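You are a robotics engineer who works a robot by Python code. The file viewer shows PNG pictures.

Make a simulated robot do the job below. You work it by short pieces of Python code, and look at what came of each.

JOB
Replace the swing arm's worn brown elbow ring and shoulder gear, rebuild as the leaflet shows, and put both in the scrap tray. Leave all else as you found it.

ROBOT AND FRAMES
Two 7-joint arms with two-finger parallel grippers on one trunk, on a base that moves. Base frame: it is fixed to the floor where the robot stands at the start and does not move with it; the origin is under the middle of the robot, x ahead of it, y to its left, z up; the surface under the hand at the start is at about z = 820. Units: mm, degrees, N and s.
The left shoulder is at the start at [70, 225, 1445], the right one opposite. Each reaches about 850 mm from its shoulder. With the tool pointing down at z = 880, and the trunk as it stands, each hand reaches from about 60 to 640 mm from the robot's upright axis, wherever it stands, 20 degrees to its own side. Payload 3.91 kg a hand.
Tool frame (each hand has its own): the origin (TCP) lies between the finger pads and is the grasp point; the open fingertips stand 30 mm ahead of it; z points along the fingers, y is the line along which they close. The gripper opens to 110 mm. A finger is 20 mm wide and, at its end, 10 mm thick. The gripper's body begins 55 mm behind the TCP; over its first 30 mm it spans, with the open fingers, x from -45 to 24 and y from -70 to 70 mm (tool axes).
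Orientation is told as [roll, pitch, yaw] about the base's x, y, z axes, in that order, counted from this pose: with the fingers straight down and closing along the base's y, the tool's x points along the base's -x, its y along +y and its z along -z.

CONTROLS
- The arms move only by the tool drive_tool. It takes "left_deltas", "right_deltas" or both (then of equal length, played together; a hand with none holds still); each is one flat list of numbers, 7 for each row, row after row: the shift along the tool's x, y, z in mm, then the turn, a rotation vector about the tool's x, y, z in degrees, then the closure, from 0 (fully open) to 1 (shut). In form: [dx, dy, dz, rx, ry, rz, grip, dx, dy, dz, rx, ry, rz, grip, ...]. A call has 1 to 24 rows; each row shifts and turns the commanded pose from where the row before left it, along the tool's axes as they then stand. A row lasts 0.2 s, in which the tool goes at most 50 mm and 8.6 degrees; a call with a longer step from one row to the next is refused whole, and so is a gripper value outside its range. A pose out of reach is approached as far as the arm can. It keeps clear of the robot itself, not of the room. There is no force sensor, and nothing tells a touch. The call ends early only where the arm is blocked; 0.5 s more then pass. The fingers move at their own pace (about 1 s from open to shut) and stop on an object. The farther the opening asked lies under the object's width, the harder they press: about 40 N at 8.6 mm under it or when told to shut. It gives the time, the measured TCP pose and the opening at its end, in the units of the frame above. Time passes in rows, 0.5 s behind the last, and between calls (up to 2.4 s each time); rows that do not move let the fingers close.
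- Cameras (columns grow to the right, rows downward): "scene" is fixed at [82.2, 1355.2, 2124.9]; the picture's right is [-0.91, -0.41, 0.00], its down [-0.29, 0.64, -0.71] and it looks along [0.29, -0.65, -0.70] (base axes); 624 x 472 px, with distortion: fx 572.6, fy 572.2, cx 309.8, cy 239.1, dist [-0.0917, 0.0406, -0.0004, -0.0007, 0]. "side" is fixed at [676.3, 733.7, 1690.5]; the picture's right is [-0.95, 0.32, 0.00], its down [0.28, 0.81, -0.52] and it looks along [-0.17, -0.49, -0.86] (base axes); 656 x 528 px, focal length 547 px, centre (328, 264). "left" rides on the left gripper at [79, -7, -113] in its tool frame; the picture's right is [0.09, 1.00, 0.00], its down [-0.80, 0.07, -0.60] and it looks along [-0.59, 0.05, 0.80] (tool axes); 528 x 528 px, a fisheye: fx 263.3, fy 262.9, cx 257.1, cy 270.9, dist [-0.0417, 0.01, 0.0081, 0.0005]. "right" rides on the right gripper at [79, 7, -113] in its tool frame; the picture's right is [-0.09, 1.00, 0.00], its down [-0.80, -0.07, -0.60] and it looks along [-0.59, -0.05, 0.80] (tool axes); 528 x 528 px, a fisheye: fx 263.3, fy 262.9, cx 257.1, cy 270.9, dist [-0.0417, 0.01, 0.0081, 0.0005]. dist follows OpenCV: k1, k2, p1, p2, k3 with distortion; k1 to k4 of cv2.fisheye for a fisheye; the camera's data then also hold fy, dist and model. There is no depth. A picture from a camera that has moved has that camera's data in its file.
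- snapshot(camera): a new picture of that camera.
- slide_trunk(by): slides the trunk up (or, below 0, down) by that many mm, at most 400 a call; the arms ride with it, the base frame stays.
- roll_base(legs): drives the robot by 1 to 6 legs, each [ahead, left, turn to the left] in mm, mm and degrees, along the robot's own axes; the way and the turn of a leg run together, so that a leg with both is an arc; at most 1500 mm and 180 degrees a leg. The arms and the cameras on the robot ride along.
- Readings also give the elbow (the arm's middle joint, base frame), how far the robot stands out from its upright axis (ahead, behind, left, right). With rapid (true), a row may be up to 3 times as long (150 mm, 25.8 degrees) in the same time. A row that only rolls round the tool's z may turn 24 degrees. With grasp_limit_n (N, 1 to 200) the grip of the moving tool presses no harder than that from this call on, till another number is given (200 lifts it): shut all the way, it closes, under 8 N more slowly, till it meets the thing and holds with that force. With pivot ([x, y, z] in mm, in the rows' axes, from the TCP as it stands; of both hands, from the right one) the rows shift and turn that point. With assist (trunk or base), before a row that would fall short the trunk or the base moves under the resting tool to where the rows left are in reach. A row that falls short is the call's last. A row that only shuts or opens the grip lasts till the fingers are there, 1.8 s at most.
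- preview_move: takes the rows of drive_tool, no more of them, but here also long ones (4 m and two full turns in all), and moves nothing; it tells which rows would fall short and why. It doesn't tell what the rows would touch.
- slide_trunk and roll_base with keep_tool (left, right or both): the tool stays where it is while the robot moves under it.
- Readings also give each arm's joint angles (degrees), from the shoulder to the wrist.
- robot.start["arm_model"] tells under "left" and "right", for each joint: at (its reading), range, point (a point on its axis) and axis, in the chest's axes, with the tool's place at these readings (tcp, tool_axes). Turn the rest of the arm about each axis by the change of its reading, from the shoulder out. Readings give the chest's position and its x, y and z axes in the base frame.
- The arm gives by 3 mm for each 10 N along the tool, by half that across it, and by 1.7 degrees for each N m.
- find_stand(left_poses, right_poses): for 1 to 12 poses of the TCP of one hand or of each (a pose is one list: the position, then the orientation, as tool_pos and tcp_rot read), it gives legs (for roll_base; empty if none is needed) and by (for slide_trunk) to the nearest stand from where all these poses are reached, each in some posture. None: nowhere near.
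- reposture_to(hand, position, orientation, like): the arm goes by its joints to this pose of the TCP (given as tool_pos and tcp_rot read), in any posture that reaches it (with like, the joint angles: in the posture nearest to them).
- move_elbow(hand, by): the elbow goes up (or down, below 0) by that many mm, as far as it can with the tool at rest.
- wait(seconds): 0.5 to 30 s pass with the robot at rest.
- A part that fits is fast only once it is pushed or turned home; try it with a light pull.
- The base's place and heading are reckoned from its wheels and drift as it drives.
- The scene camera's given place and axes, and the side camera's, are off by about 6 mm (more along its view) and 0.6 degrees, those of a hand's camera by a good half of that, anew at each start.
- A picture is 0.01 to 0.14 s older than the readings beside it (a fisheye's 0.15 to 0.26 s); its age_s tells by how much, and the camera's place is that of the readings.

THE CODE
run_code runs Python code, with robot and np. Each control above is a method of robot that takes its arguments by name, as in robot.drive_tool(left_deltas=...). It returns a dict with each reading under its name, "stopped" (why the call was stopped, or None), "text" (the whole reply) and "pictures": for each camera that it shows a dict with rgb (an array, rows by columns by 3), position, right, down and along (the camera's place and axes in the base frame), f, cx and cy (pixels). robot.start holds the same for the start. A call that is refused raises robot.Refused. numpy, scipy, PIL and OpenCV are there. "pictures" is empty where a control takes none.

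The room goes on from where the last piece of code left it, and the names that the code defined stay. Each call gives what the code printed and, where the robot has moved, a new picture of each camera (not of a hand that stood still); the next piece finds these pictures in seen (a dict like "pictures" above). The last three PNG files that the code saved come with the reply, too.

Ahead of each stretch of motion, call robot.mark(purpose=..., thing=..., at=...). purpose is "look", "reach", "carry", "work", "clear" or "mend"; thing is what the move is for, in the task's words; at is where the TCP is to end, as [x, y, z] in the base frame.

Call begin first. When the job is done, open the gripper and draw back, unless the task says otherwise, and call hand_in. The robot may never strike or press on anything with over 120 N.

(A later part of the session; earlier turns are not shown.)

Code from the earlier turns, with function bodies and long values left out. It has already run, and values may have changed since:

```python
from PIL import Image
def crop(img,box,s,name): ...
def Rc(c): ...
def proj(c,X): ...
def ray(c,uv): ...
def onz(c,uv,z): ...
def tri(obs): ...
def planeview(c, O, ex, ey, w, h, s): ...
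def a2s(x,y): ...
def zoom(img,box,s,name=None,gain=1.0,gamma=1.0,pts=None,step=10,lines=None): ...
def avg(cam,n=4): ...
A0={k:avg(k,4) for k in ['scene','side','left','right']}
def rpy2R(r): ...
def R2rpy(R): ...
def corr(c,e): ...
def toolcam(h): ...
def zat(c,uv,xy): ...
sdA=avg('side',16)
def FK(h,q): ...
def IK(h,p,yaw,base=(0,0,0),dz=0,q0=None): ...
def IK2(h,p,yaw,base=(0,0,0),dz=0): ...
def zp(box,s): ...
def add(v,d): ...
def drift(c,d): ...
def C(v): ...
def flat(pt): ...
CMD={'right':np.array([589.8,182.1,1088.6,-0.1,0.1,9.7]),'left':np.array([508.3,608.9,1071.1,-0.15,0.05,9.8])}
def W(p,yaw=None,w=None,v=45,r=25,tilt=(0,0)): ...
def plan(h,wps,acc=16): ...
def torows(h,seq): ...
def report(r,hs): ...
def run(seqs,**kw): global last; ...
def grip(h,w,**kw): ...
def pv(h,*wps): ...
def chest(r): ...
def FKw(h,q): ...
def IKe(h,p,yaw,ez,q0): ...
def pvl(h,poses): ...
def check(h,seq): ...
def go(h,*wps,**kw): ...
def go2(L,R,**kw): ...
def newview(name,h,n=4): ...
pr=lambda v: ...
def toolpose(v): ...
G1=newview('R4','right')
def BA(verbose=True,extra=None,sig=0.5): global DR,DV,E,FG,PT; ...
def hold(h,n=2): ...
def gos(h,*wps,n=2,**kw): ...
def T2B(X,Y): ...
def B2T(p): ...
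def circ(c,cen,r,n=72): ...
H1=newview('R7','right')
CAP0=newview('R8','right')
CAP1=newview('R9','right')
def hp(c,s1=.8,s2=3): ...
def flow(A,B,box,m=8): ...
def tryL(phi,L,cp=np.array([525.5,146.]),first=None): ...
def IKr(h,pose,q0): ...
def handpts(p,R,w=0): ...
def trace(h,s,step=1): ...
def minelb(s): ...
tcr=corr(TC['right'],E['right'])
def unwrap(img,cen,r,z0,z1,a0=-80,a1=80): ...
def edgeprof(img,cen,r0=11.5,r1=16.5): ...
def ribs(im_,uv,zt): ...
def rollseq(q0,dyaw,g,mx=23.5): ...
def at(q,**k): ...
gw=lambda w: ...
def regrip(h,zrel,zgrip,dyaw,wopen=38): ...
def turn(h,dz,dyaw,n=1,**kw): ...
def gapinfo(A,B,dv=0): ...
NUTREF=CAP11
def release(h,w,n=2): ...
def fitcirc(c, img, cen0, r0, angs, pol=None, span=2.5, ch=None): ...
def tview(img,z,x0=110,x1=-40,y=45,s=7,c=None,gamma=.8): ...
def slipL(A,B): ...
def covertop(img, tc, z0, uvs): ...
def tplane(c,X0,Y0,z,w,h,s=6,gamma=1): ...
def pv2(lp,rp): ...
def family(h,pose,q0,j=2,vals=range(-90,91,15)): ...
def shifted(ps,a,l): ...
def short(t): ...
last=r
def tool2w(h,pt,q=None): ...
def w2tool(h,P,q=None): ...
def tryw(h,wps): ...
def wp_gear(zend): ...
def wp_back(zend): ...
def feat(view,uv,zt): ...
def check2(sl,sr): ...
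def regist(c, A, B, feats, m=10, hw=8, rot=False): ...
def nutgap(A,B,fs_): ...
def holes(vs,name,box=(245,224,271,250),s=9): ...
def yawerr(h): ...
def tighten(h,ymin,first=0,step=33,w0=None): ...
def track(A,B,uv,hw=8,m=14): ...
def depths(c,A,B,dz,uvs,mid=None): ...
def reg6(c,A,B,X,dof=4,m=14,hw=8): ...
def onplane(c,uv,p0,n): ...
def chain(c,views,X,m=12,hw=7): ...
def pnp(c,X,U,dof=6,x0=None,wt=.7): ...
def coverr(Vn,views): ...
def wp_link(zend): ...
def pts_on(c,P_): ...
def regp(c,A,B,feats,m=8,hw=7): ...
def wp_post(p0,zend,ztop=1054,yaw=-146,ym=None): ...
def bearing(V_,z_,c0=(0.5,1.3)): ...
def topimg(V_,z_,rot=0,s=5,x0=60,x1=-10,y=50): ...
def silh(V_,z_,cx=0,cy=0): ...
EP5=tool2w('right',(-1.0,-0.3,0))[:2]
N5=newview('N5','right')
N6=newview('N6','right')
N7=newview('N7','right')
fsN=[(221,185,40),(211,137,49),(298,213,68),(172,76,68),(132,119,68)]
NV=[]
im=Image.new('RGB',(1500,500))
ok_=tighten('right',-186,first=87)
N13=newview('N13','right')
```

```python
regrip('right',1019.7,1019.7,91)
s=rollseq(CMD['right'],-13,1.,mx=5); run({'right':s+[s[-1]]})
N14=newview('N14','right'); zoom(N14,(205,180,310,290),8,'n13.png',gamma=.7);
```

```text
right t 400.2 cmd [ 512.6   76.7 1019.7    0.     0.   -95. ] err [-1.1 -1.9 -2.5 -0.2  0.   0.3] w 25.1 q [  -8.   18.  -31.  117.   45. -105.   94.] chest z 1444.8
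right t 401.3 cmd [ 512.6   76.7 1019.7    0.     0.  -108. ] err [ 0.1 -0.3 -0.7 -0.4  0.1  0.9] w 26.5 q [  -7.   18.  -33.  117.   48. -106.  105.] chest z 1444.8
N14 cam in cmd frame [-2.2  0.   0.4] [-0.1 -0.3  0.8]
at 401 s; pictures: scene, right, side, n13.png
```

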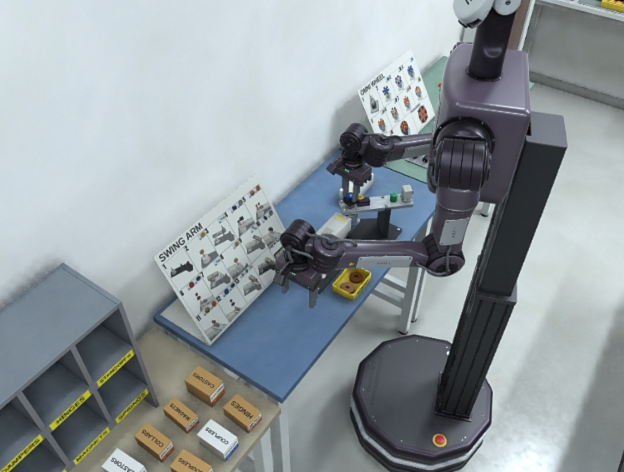

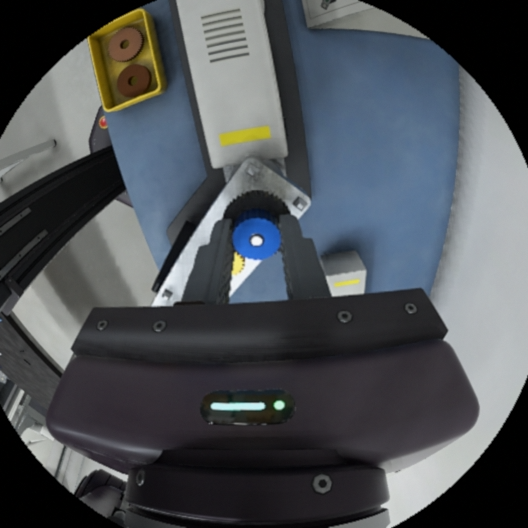

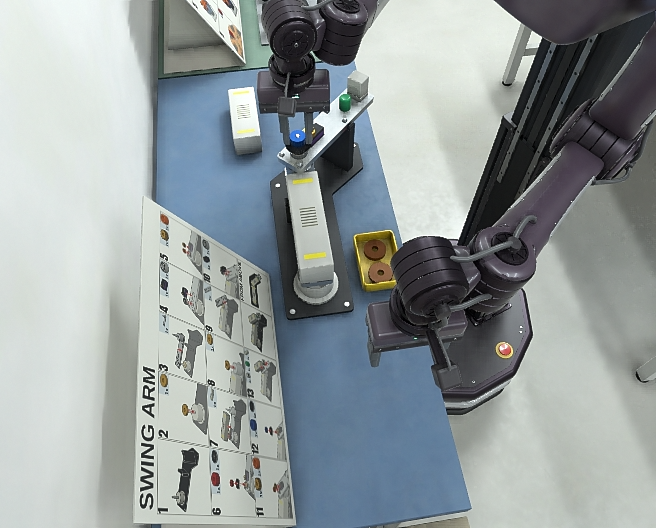

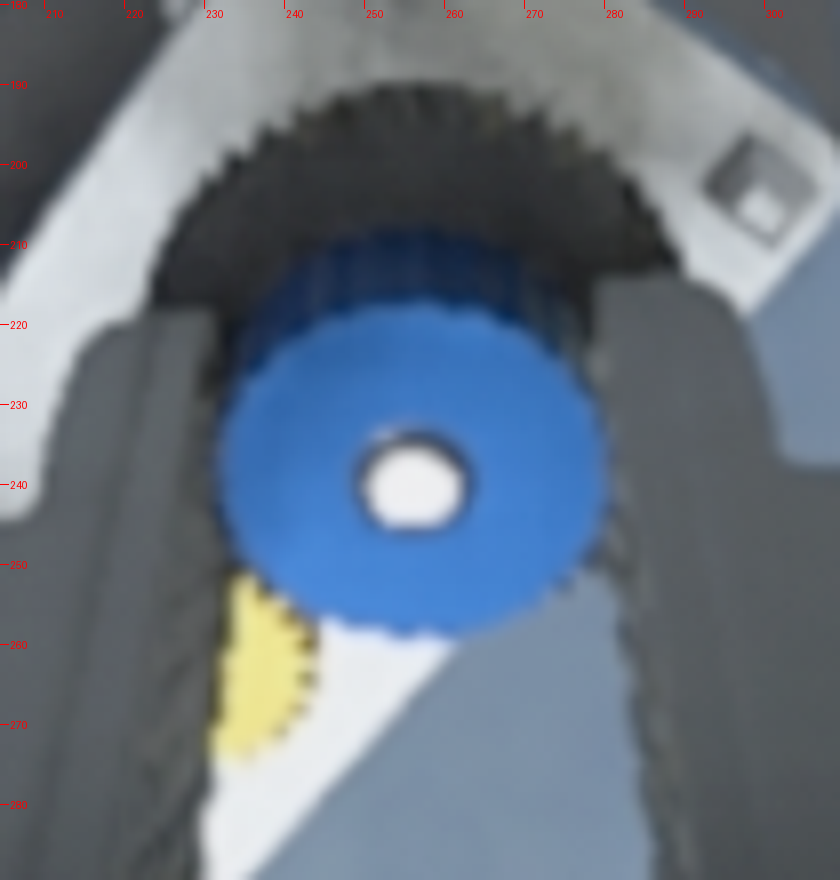

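```python
robot.mark(purpose='work',thing='blue nut (light pull to check)',at=[*EP5,1022])
gos('right',W((None,None,1022),v=4),n=1)
N15=newview('N15','right'); print('nut in hand',flow(N14,N15,(238,246,274,262),m=5),'peg',flow(N14,N15,(290,194,308,212),m=5),'tray',flow(N14,N15,(150,80,175,105),m=5))
robot.mark(purpose='clear',thing='blue nut',at=[*EP5,1045])
run({'right':[(CMD['right'].copy(),gw(48))]})
FP=np.array([567.8,-147.9])+np.array([-0.3,2.3])
robot.mark(purpose='reach',thing='forearm cover',at=[*FP,858])
wps=[W((*EP5,1042),v=22,r=6),W((EP5[0]+12,EP5[1]-40,1047),w=78,yaw=-104,v=35,r=18),W((FP[0],FP[1]+15,1000),yaw=-100,v=45,r=40),W((*FP,912),v=35)]
print(tryw('right',wps+[W((*FP,856))]))
gos('right',*wps,n=1)
G2=newview('G2','right')
im=Image.new('RGB',(1400,1050)); im.paste(tview(G2,41.3,x0=120,x1=-90,y=45,s=5),(0,0)); im.paste(tview(G1,-12.7,x0=120,x1=-90,y=45,s=5),(450,0)); im.paste(Image.fromarray(G1['rgb']).resize((500,500)),(900,0)); im.save('g2.png')
```

```text
right t 401.8 cmd [ 512.6   76.7 1022.     0.     0.  -108. ] err [ 0.3 -0.4 -3.  -0.4  0.1  0.8] w 26.5 q [  -7.   19.  -32.  117.   49. -106.  105.] chest z 1444.7
N15 cam in cmd frame [-2.2  0.4  2.7] [-0.1 -0.2  0.8]
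nut in hand ([1.07, 0.93], 0.93) peg ([-0.45, -0.71], 0.99) tray ([-3.32, 4.72], 0.98)
right t 402.9 cmd [ 512.6   76.7 1022.     0.     0.  -108. ] err [ 0.7 -1.1 -1.2 -0.1 -0.2 -0.1] w 47.6 q [  -7.   19.  -33.  117.   49. -106.  107.] chest z 1444.9
ok 14
right t 405.7 cmd [ 567.5 -145.6  912.     0.     0.  -100. ] err [ 0.9 -1.5 -0.2 -0.1 -0.1 -0.3] w 77.7 q [ -3.  -5.  22.  92.  42. -86.  45.] chest z 1444.9
G2 cam in cmd frame [-2.8  2.   0. ] [ 0.   0.4 -0.1]
at 406 s; pictures: scene, right, side, g2.png
```

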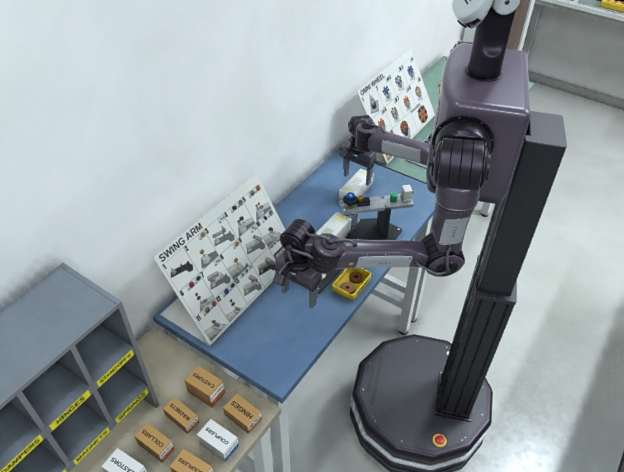

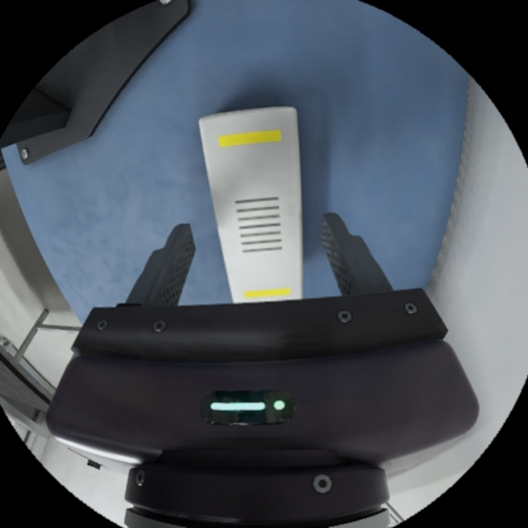

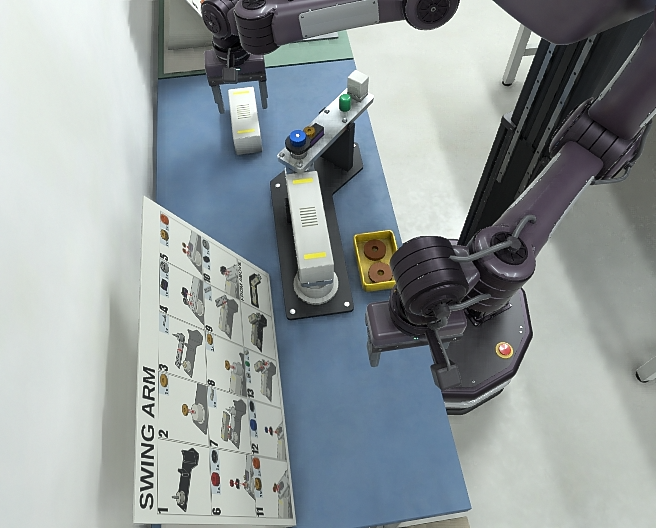

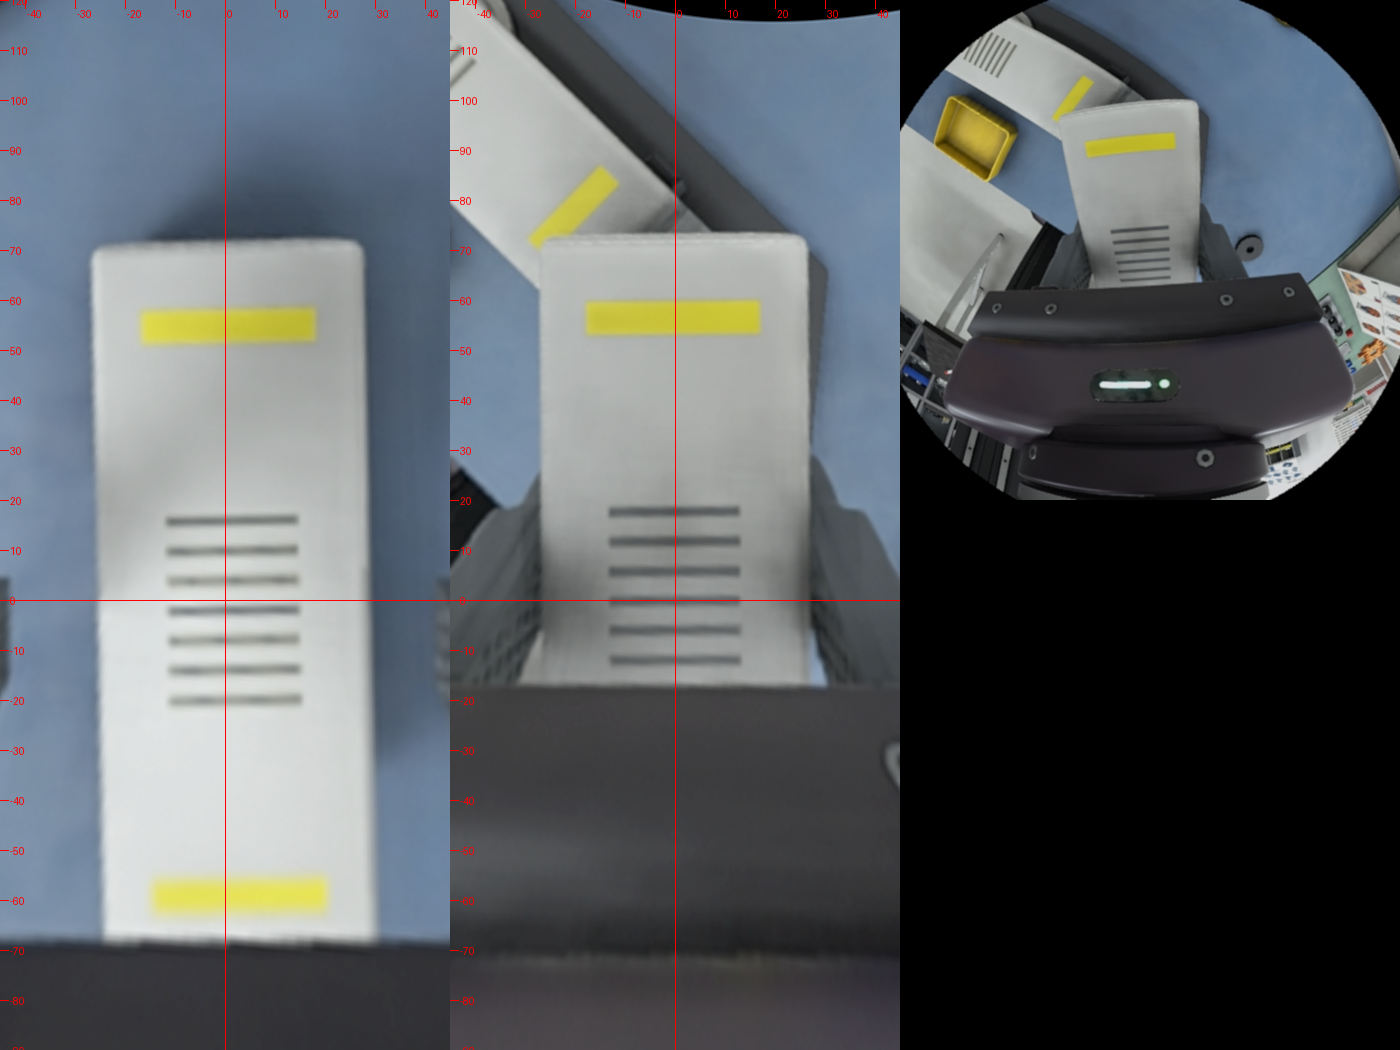

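```python
FP=tool2w('right',(-1.8,1.6,0))[:2]
gos('right',W((*FP,858),yaw=-98.9,w=72,v=30),n=0)
grip('right',0)
assert 54<last['right_grip_width']<57
G3=newview('G3','right')
FCF=pts_on(tcr,np.array([(17.8,-13,-12.7),(17.8,13,-12.7),(60,-17.7,-12.7),(60,17,-12.7),(53.3,-17.7,-12.7),(53.3,17,-12.7)]))
s_=regist(tcr,G1,G3,FCF,rot=True,hw=6,m=6)
FC2=np.array([475.5,50.6])+np.array([-0.6,1.2])
def wp_fc(zend): return [W((*FP,900),v=25,r=12),W((FP[0]-10,FP[1]+10,990),yaw=-108,v=40,r=40),W((510,-35,1052),yaw=-135,v=36,r=30),W((*FC2,1054),yaw=-146.0,v=30,r=10),W((*FC2,zend),v=14)]
print(tryw('right',wp_fc(985)))
for q,g in plan('right',wp_fc(1032)): print(q.round(), tool2w('right',(73,-28,39),q).round(),tool2w('right',(73,28,39),q).round(), tool2w('right',(-73,-28,39),q).round())
```

```text
right t 407.0 cmd [ 568.8 -147.7  858.     0.     0.   -98.9] err [-0.8 -2.  -0.2 -0.4 -0.3 -0.4] w 71.5 q [  2.  -9.  31.  81.  36. -75.  43.] chest z 1444.9
right t 408.2 cmd [ 568.8 -147.7  858.     0.     0.   -98.9] err [-0.6 -2.5 -0.5 -0.3  0.2  0. ] w 55.7 q [  2.  -9.  31.  81.  35. -75.  43.] chest z 1444.9
G3 cam in cmd frame [-1.4  0.3  0.2] [-0.1  0.3  0.2]
   (223, 244) [-0.17, -2.54] 1.0
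   (284, 240) [0.56, -1.88] 0.99
   (195, 149) [0.85, -4.47] 0.99
   (290, 140) [1.97, -3.19] 1.0
   (198, 165) [0.7, -4.03] 1.0
   (291, 157) [1.74, -3.11] 1.0
shift [ 1.5  0.  -0.7  0.7] res [0.1 0.  0.  0.1 0.  0.2 0.1 0.  0.1 0.1 0.1 0.1]
ok 19
[ 569. -148.  868.    0.    0.  -99.] [552. -71. 829.] [608. -80. 829.] [ 530. -215.  829.]
[ 569. -148.  888.    0.    0.  -99.] [552. -71. 849.] [608. -80. 849.] [ 530. -215.  849.]
[ 568. -147.  903.    0.    0.  -99.] [553. -71. 864.] [608. -80. 864.] [ 529. -215.  864.]
[ 567. -146.  919.    0.    0. -101.] [553. -69. 880.] [608. -79. 880.] [ 526. -212.  880.]
[ 564. -143.  946.    0.    0. -104.] [554. -65. 907.] [608. -78. 907.] [ 519. -207.  907.]
[ 557. -133.  982.    0.    0. -108.] [554. -55. 943.] [607. -73. 943.] [ 508. -194.  943.]
[ 547. -114. 1004.    0.    0. -114.] [552. -35. 965.] [603. -59. 965.] [ 492. -168.  965.]
[ 536.  -90. 1019.    0.    0. -120.] [549. -13. 980.] [597. -42. 980.] [ 475. -139.  980.]
[ 525.  -67. 1033.    0.    0. -127.] [546.   8. 994.] [591. -25. 994.] [ 459. -109.  994.]
[ 514.  -42. 1046.    0.    0. -133.] [ 543.   30. 1007.] [ 584.   -8. 1007.] [ 444.  -77. 1007.]
[ 502.  -16. 1052.    0.    0. -137.] [ 537.   54. 1013.] [ 575.   13. 1013.] [ 430.  -45. 1013.]
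[ 492.   10. 1053.    0.    0. -141.] [ 530.   78. 1014.] [ 566.   35. 1014.] [ 417.  -14. 1014.]
[ 482.   35. 1054.    0.    0. -144.] [ 524.  100. 1015.] [ 557.   55. 1015.] [ 406.   14. 1015.]
[ 476.   48. 1053.    0.    0. -146.] [ 521.  112. 1014.] [ 552.   66. 1014.] [ 400.   30. 1014.]
[ 475.   52. 1042.    0.    0. -146.] [ 520.  116. 1003.] [ 551.   69. 1003.] [ 399.   34. 1003.]
[ 475.   52. 1032.    0.    0. -146.] [520. 116. 993.] [551.  69. 993.] [399.  34. 993.]
at 408 s; pictures: scene, right, side
```

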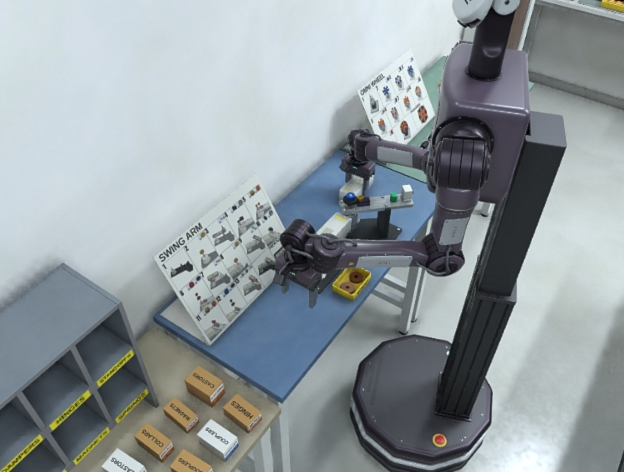

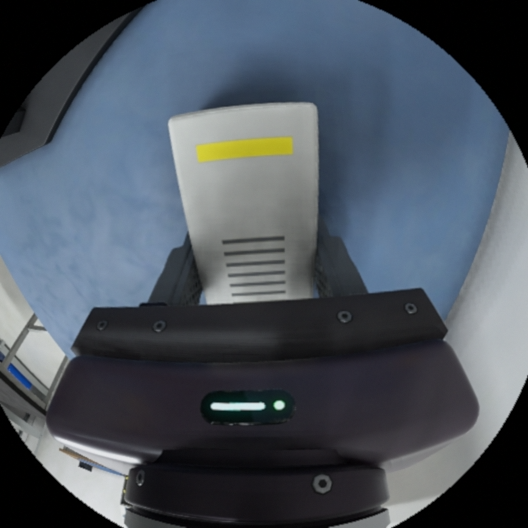

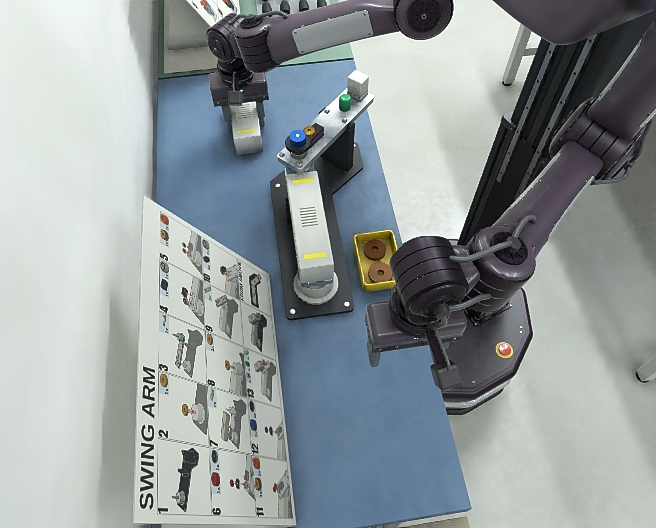

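```python
FC2=np.array([475.5,50.6])+np.array([-0.8,0.8])-1.5*np.array([.829,.559])
def wp_fc(zend): return [W((*FP,900),v=25,r=12),W((FP[0]-10,FP[1]+10,990),yaw=-108,v=40,r=40),W((510,-35,1052),yaw=-135,v=36,r=30),W((*FC2,1054),yaw=-145.5,v=30,r=10),W((*FC2,zend),v=14)]
robot.mark(purpose='carry',thing='forearm cover onto the forearm link',at=[*FC2,994])
gos('right',*wp_fc(1029),n=2)
G4=newview('G4','right')
s_=regist(tcr,G1,G4,FCF,rot=True,hw=6,m=6)
Image.fromarray(np.hstack([G1['rgb'],G4['rgb']])).resize((1584,792),Image.BICUBIC).save('g4.png')
```

```text
right t 412.0 cmd [ 473.5   50.6 1029.     0.     0.  -145.5] err [ 0.2 -1.3 -1.5 -0.1  0.   0.1] w 55.7 q [ -12.   27.  -36.  125.   58. -106.  140.] chest z 1444.9
G4 cam in cmd frame [-1.7  2.3  1.4] [-0.1 -0.   0.1]
   (223, 244) [-0.19, -2.58] 0.99
   (284, 240) [0.57, -1.94] 1.0
   (195, 149) [0.9, -4.48] 1.0
   (290, 140) [1.97, -3.32] 1.0
   (198, 165) [0.76, -4.25] 1.0
   (291, 157) [1.76, -3.16] 1.0
shift [ 1.5  0.  -0.7  0.7] res [0.  0.1 0.  0.1 0.  0.1 0.1 0.  0.1 0.1 0.1 0. ]
at 412 s; pictures: scene, right, side, g4.png
```

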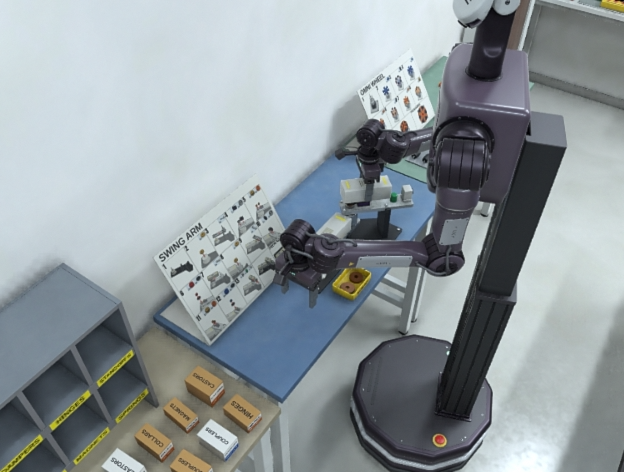

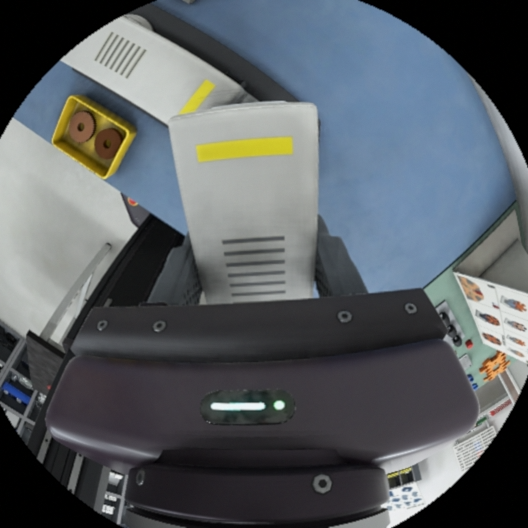

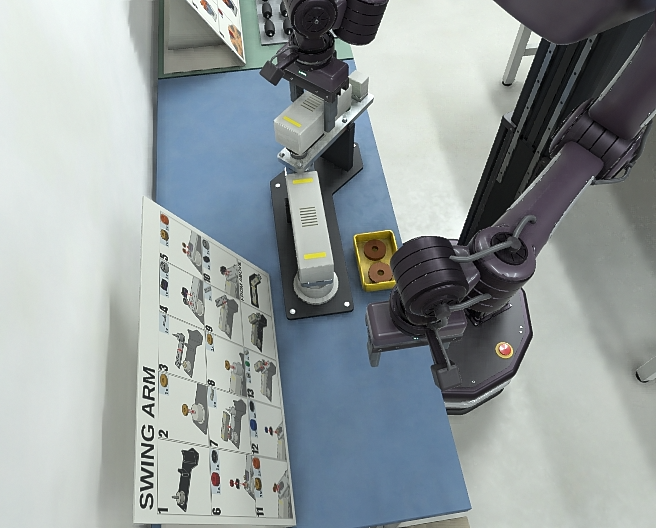

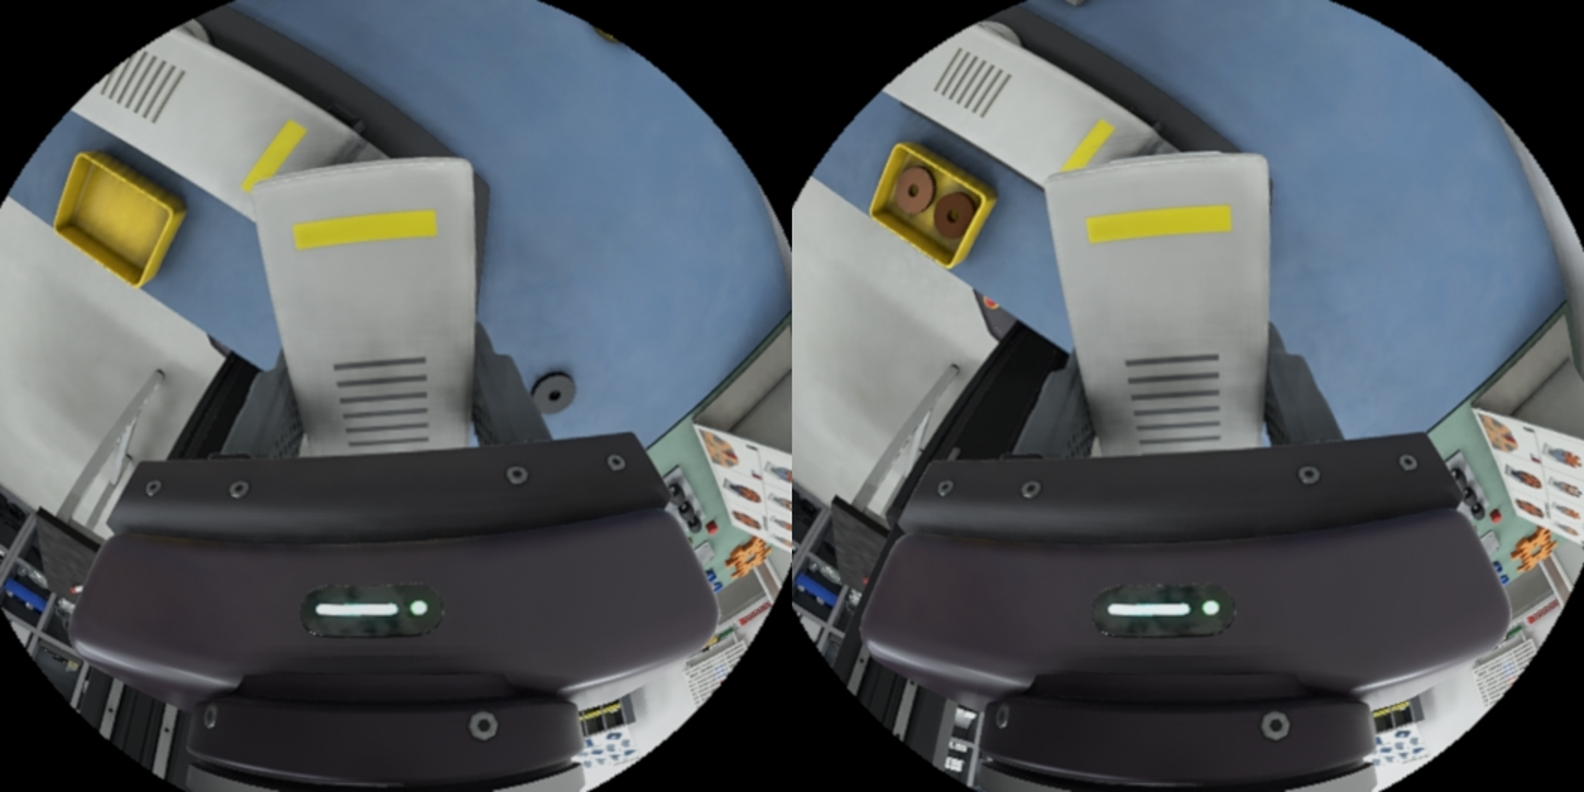

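```python
def top2(V_,z_,x0,x1,y0,y1,s=4,c=None):
    c=dict(c or tcr); c['rgb']=V_['rgb']
    return {'rgb':planeview(c,(x0,y0,z_),(0,1,0),(-1,0,0),y1-y0,x0-x1,s)}
def tflow(A,za,B,zb,cx,cy,hw=12,s=4,m=6):
    a=top2(A,za,cx+hw+m,cx-hw-m,cy-hw-m,cy+hw+m,s); b=top2(B,zb,cx+hw+m,cx-hw-m,cy-hw-m,cy+hw+m,s)
    d,sc_=flow(a,b,(m*s,m*s,(m+2*hw)*s,(m+2*hw)*s),m=m*s-1); return np.array([-d[1]/s,d[0]/s]).round(2),sc_
A_=top2(G1,53.8,200,40,-230,40); B_=top2(G4,88,200,40,-230,40)
Image.fromarray(np.vstack([A_['rgb'],B_['rgb']])).save('g4.png')
for zb in (87,88,89):
    print(zb,'stripe',tflow(G1,53.8,G4,zb,92,-28,hw=8),'vents',tflow(G1,53.8,G4,zb,127,-92,hw=22,m=3),'tray',tflow(G1,148.3,G4,zb+94.5,45,-150,hw=14),tflow(G1,148.3,G4,zb+94.5,125,-222,hw=14))
tview(G4,1028-954.5,x0=95,x1=55,y=40,s=14,gamma=1.2).save('g5.png')
```

```text
87 stripe (array([2.9, 1.8]), 0.89) vents (array([2.8, 2.1]), 0.7) tray (array([ 0.7, -3.4]), 0.7) (array([5. , 1.8]), 0.83)
88 stripe (array([3. , 1.6]), 0.89) vents (array([2.8, 1.4]), 0.63) tray (array([ 0.7, -3.9]), 0.7) (array([5.2, 1. ]), 0.83)
89 stripe (array([3.1, 1.5]), 0.89) vents (array([2.8, 0.6]), 0.56) tray (array([ 0.6, -4.5]), 0.7) (array([5.4, 0.2]), 0.83)
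at 412 s; pictures: g4.png, g5.png
```

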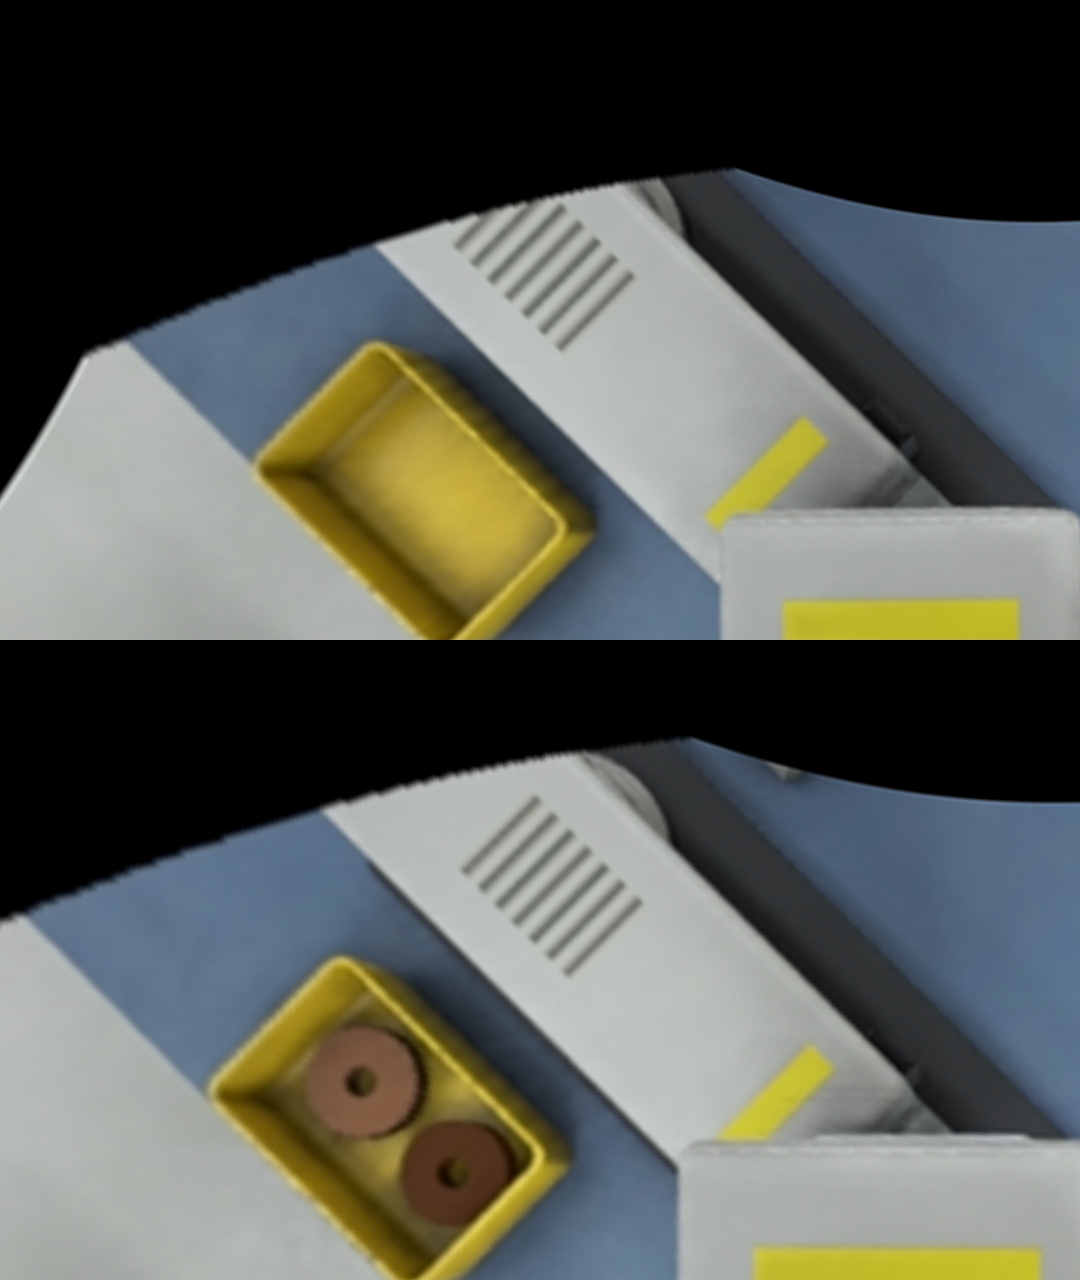

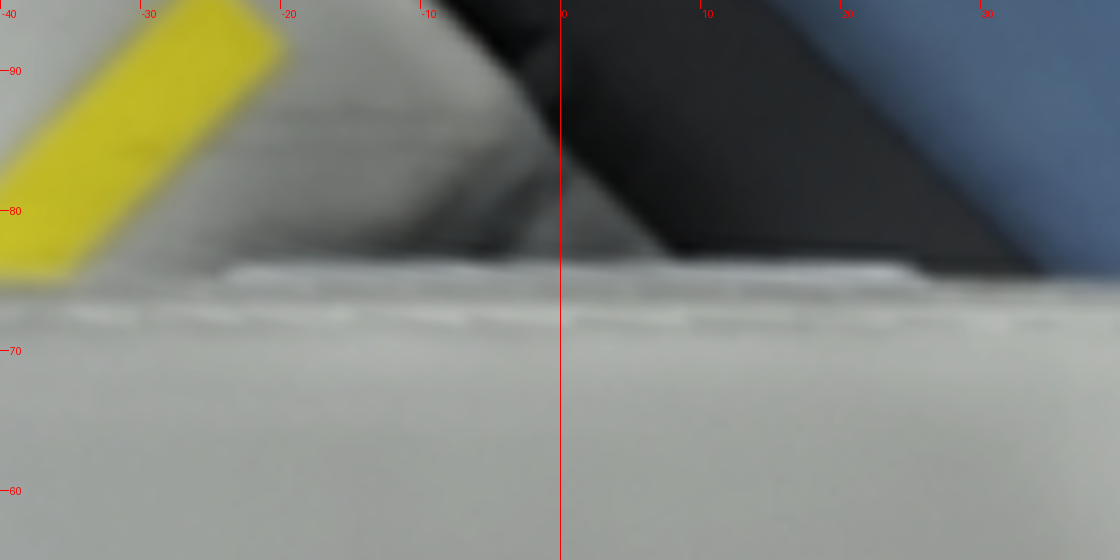

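```python
FC2=tool2w('right',(1.6,0.5,0))[:2]
gos('right',W((*FC2,1022),yaw=-145.35,v=8,r=1),W((*FC2,1008),v=9,r=1),W((*FC2,998.5),v=5),n=2)
G5=newview('G5','right')
s_=regist(tcr,G1,G5,FCF,rot=True,hw=6,m=6)
for zb in (57,58,59): print(zb,'stripe',tflow(G1,53.8,G5,zb,92,-28,hw=8),'vents',tflow(G1,53.8,G5,zb,120,-85,hw=16,m=3))
tview(G5,997.5-954.5,x0=95,x1=55,y=40,s=14,gamma=1.2).save('g5.png')
```

```text
right t 413.5 cmd [ 475.1   51.1  998.5    0.     0.  -145.3] err [ 1.2 -2.6 -1.2 -0.1  0.  -0.1] w 55.7 q [ -15.   22.  -33.  120.   59. -100.  134.] chest z 1444.8
G5 cam in cmd frame [-1.4  3.1  0.1] [-0.1  0.3  0. ]
   (223, 244) [-0.17, -2.55] 0.99
   (284, 240) [0.56, -1.94] 1.0
   (195, 149) [0.87, -4.51] 1.0
   (290, 140) [1.99, -3.34] 1.0
   (198, 165) [0.74, -4.24] 1.0
   (291, 157) [1.78, -3.16] 1.0
shift [ 1.6  0.  -0.7  0.7] res [0.1 0.1 0.  0.1 0.  0.1 0.1 0.  0.1 0.  0.1 0. ]
57 stripe (array([1.9, 0.6]), 0.97) vents (array([2.2, 1.1]), 0.98)
58 stripe (array([2. , 0.5]), 0.97) vents (array([2.4, 0.5]), 0.98)
59 stripe (array([2.1, 0.3]), 0.97) vents (array([ 2.8, -0.1]), 0.97)
at 414 s; pictures: scene, right, side, g5.png
```

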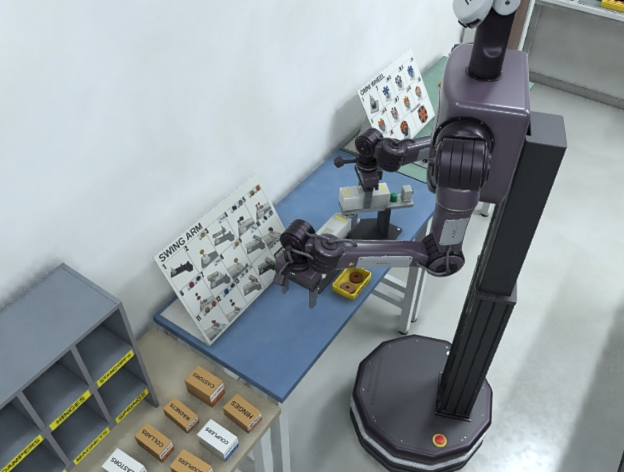

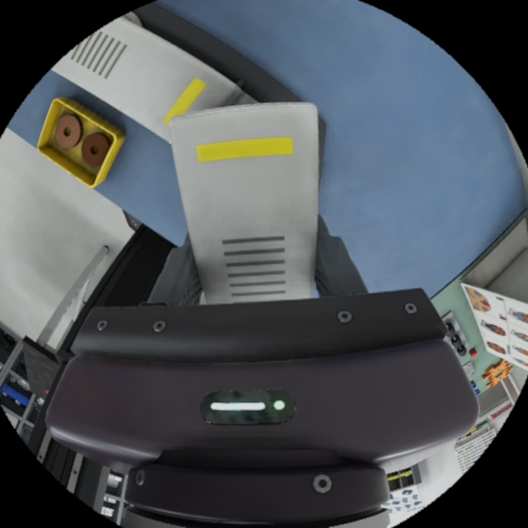

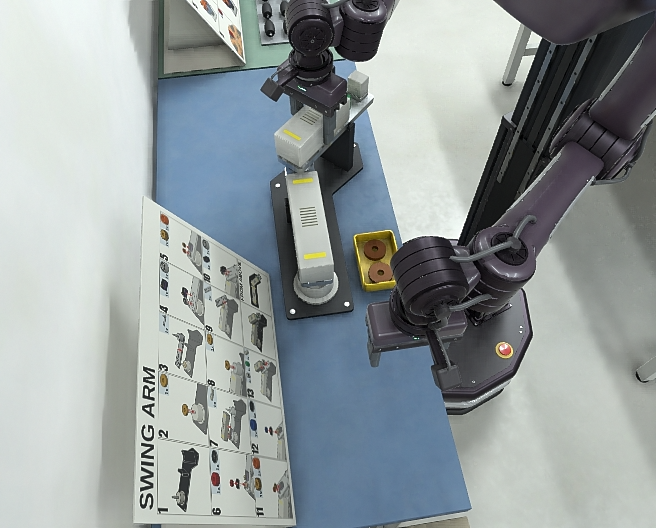

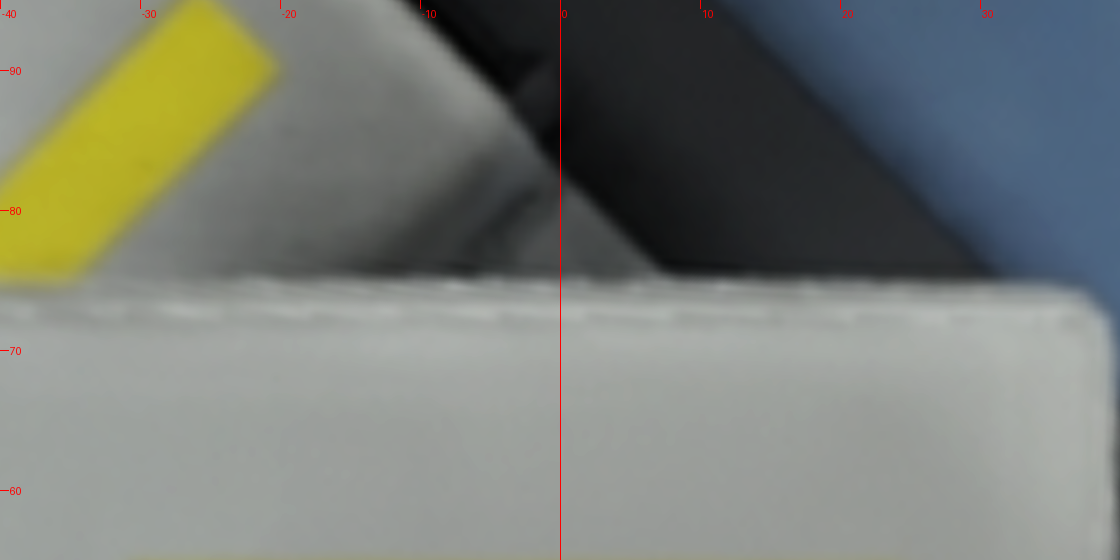

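```python
FC2=tool2w('right',(0.3,-0.2,0))[:2]
robot.mark(purpose='work',thing='forearm cover (press home)',at=[*FC2,987])
gos('right',W((*FC2,987),v=4),n=2)
G6=newview('G6','right',n=6)
s_=regist(tcr,G1,G6,FCF,rot=True,hw=6,m=6)
GF=[(197,85,53.8),(168,118,53.8),(103,74,53.8),(120,48,53.8)]
for zb in (52,53,54): print(zb,'stripe',tflow(G1,53.8,G6,zb,92,-28,hw=8),'vents',tflow(G1,53.8,G6,zb,120,-85,hw=16,m=3))
S11=avg('side',5)
print('side stripe',flow(A0['side'] if isinstance(A0,dict) and 'side' in A0 else sdA,S11,(280,124,306,146),m=4))
im=Image.new('RGB',(1540,800)); im.paste(zoom(A0['side'] if isinstance(A0,dict) and 'side' in A0 else sdA,(265,85,375,195),7),(0,0)); im.paste(zoom(S11,(265,85,375,195),7),(770,0)); im.save('s10.png')
```

```text
right t 414.6 cmd [ 475.2   51.4  987.     0.     0.  -145.3] err [ 1.5 -1.8  6.7 -0.1  0.  -0.1] w 55.7 q [ -15.   20.  -33.  119.   59. -100.  133.] chest z 1445.0
G6 cam in cmd frame [-0.6  2.4 -6.6] [ 0.   0.3 -0. ]
   (223, 244) [-0.15, -2.56] 0.99
   (284, 240) [0.56, -1.94] 1.0
   (195, 149) [0.9, -4.48] 1.0
   (290, 140) [1.98, -3.34] 1.0
   (198, 165) [0.73, -4.23] 1.0
   (291, 157) [1.77, -3.17] 1.0
shift [ 1.6  0.  -0.7  0.7] res [0.1 0.1 0.  0.1 0.1 0.1 0.1 0.  0.1 0.  0.1 0. ]
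52 stripe (array([1.1, 1.3]), 0.97) vents (array([1.2, 2.1]), 0.98)
53 stripe (array([1.3, 1.1]), 0.97) vents (array([1.5, 1.5]), 0.98)
54 stripe (array([1.4, 0.9]), 0.97) vents (array([1.8, 0.9]), 0.98)
side stripe ([-0.41, -0.08], 0.97)
at 415 s; pictures: scene, right, side, s10.png
```

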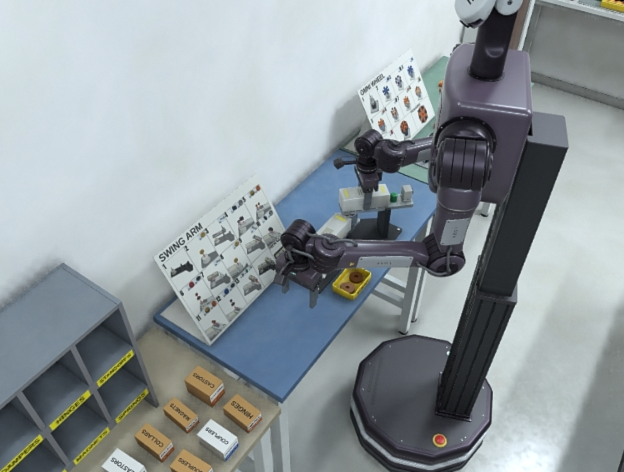

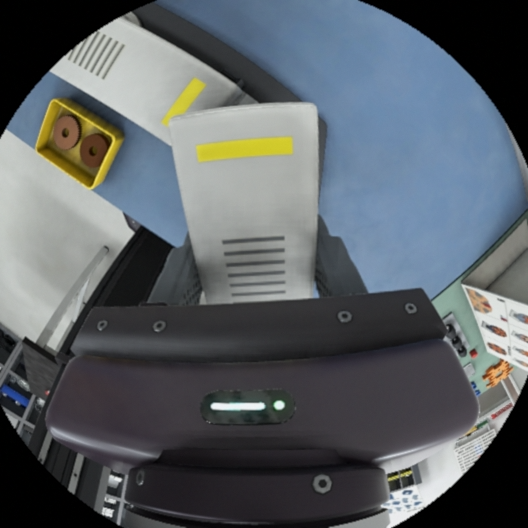

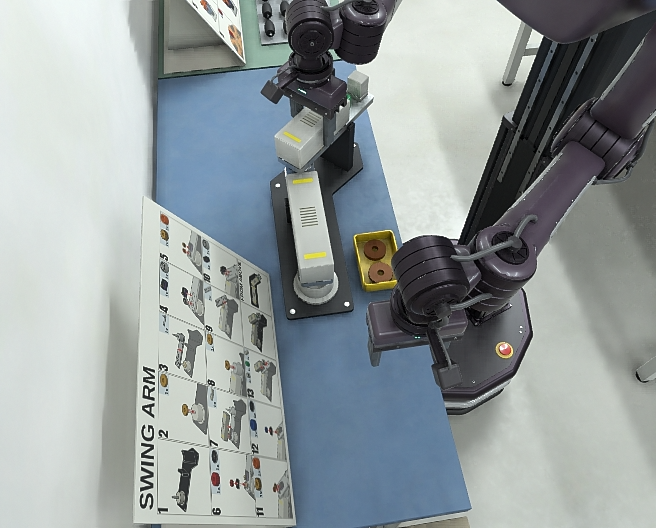

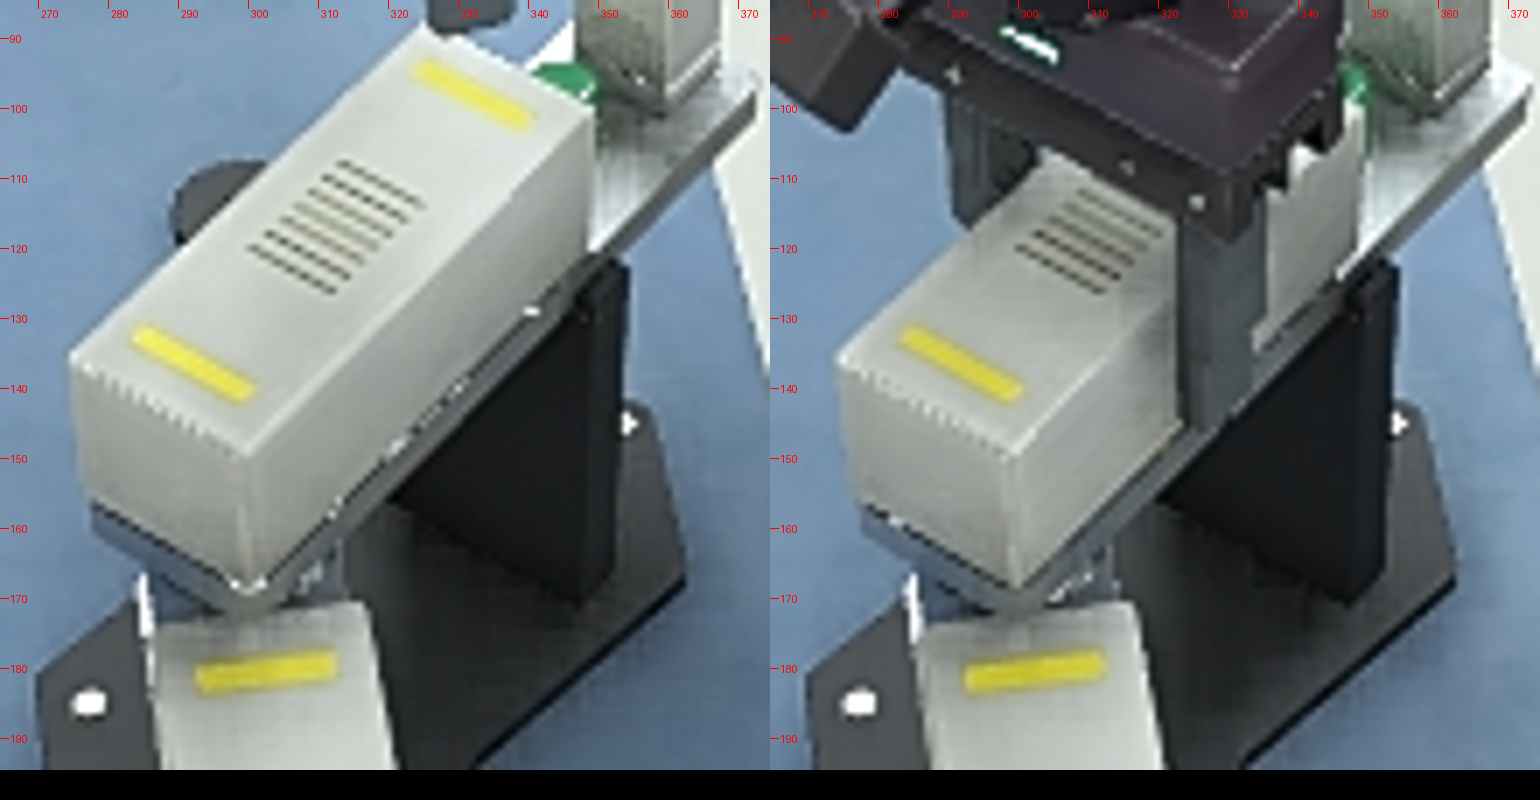

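```python
robot.mark(purpose='work',thing='forearm cover (light pull to check)',at=[*FC2,997])
gos('right',W((*FC2,997),v=5),n=2)
G7=newview('G7','right',n=6)
s_=regist(tcr,G6,G7,FCF,rot=True,hw=6,m=4)
GS=[(197,85,53),(168,118,53),(103,74,53),(118,48,53),(57,102,148),(122,134,148),(94,183,148),(40,147,148),(68,131,163),(95,150,163),(106,250,950),(484,320,120),(500,370,170)]
regist(tcr,G6,G7,GS,rot=True,hw=7,m=4)
regist(tcr,G6,G5,GS,rot=True,hw=7,m=6)
S12=avg('side',5)
print('side stripe',flow(S11,S12,(280,124,306,146),m=3),'upper',flow(S11,S12,(288,174,316,188),m=3),'screw',flow(S11,S12,(270,178,285,192),m=3))
```

```text
right t 415.7 cmd [ 475.2   51.4  997.     0.     0.  -145.3] err [ 0.5 -1.8 -2.9 -0.1  0.3 -0.2] w 55.7 q [ -15.   21.  -33.  120.   60. -100.  134.] chest z 1444.5
G7 cam in cmd frame [-1.7  0.9  1.8] [-0.2  0.2 -0.1]
   (223, 244) [-0.01, -0.01] 1.0
   (284, 240) [-0.01, 0.0] 1.0
   (195, 149) [0.01, 0.02] 1.0
   (290, 140) [-0.03, 0.01] 1.0
   (198, 165) [0.02, 0.01] 1.0
   (291, 157) [-0.04, 0.02] 1.0
shift [-0. -0.  0. -0.] res [0. 0. 0. 0. 0. 0. 0. 0. 0. 0. 0. 0.]
   (197, 85) [0.59, 0.51] 1.0
   (168, 118) [0.28, 0.32] 0.99
   (103, 74) [0.71, 0.44] 1.0
   (118, 48) [0.7, 0.45] 1.0
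   (57, 102) [0.42, 0.32] 0.99
   (122, 134) [0.51, 0.42] 0.99
   (94, 183) [0.31, 0.47] 0.99
   (40, 147) [0.34, 0.16] 0.99
   (68, 131) [0.45, 0.3] 1.0
   (95, 150) [0.36, 0.32] 0.99
   (106, 250) [0.01, 0.25] 0.98
   (484, 320) [0.04, 0.21] 1.0
   (500, 370) [0.01, 0.22] 1.0
shift [-0.4  0.3  0.1 -0. ] res [0.1 0.1 0.4 0.2 0.1 0.  0.1 0.  0.1 0.1 0.1 0.1 0.1 0.2 0.  0.1 0.1 0.1
 0.  0.1 0.1 0.2 0.1 0.1 0.  0.2]
   (197, 85) [0.46, -0.34] 0.99
   (168, 118) [0.74, -0.87] 0.98
   (103, 74) [2.49, -0.54] 0.99
   (118, 48) [2.21, 0.18] 1.0
   (57, 102) [1.83, -0.7] 0.98
   (122, 134) [1.33, -1.14] 0.97
   (94, 183) [1.34, -1.49] 0.99
   (40, 147) [1.8, -1.43] 0.99
   (68, 131) [1.69, -1.1] 0.99
   (95, 150) [1.49, -1.3] 0.98
   (106, 250) [0.25, -0.69] 0.99
   (484, 320) [-0.73, -1.21] 1.0
   (500, 370) [-0.23, -0.7] 0.99
shift [ 0.6 -0.5  4.   0. ] res [0.1 0.1 0.4 0.4 0.1 0.1 0.  0.  0.  0.  0.1 0.1 0.1 0.1 0.1 0.2 0.1 0.1
 0.2 0.1 0.1 0.1 0.3 0.3 0.3 0. ]
side stripe ([0.14, -0.01], 1.0) upper ([-0.02, 0.04], 1.0) screw ([0.01, 0.01], 1.0)
at 416 s; pictures: scene, side
```

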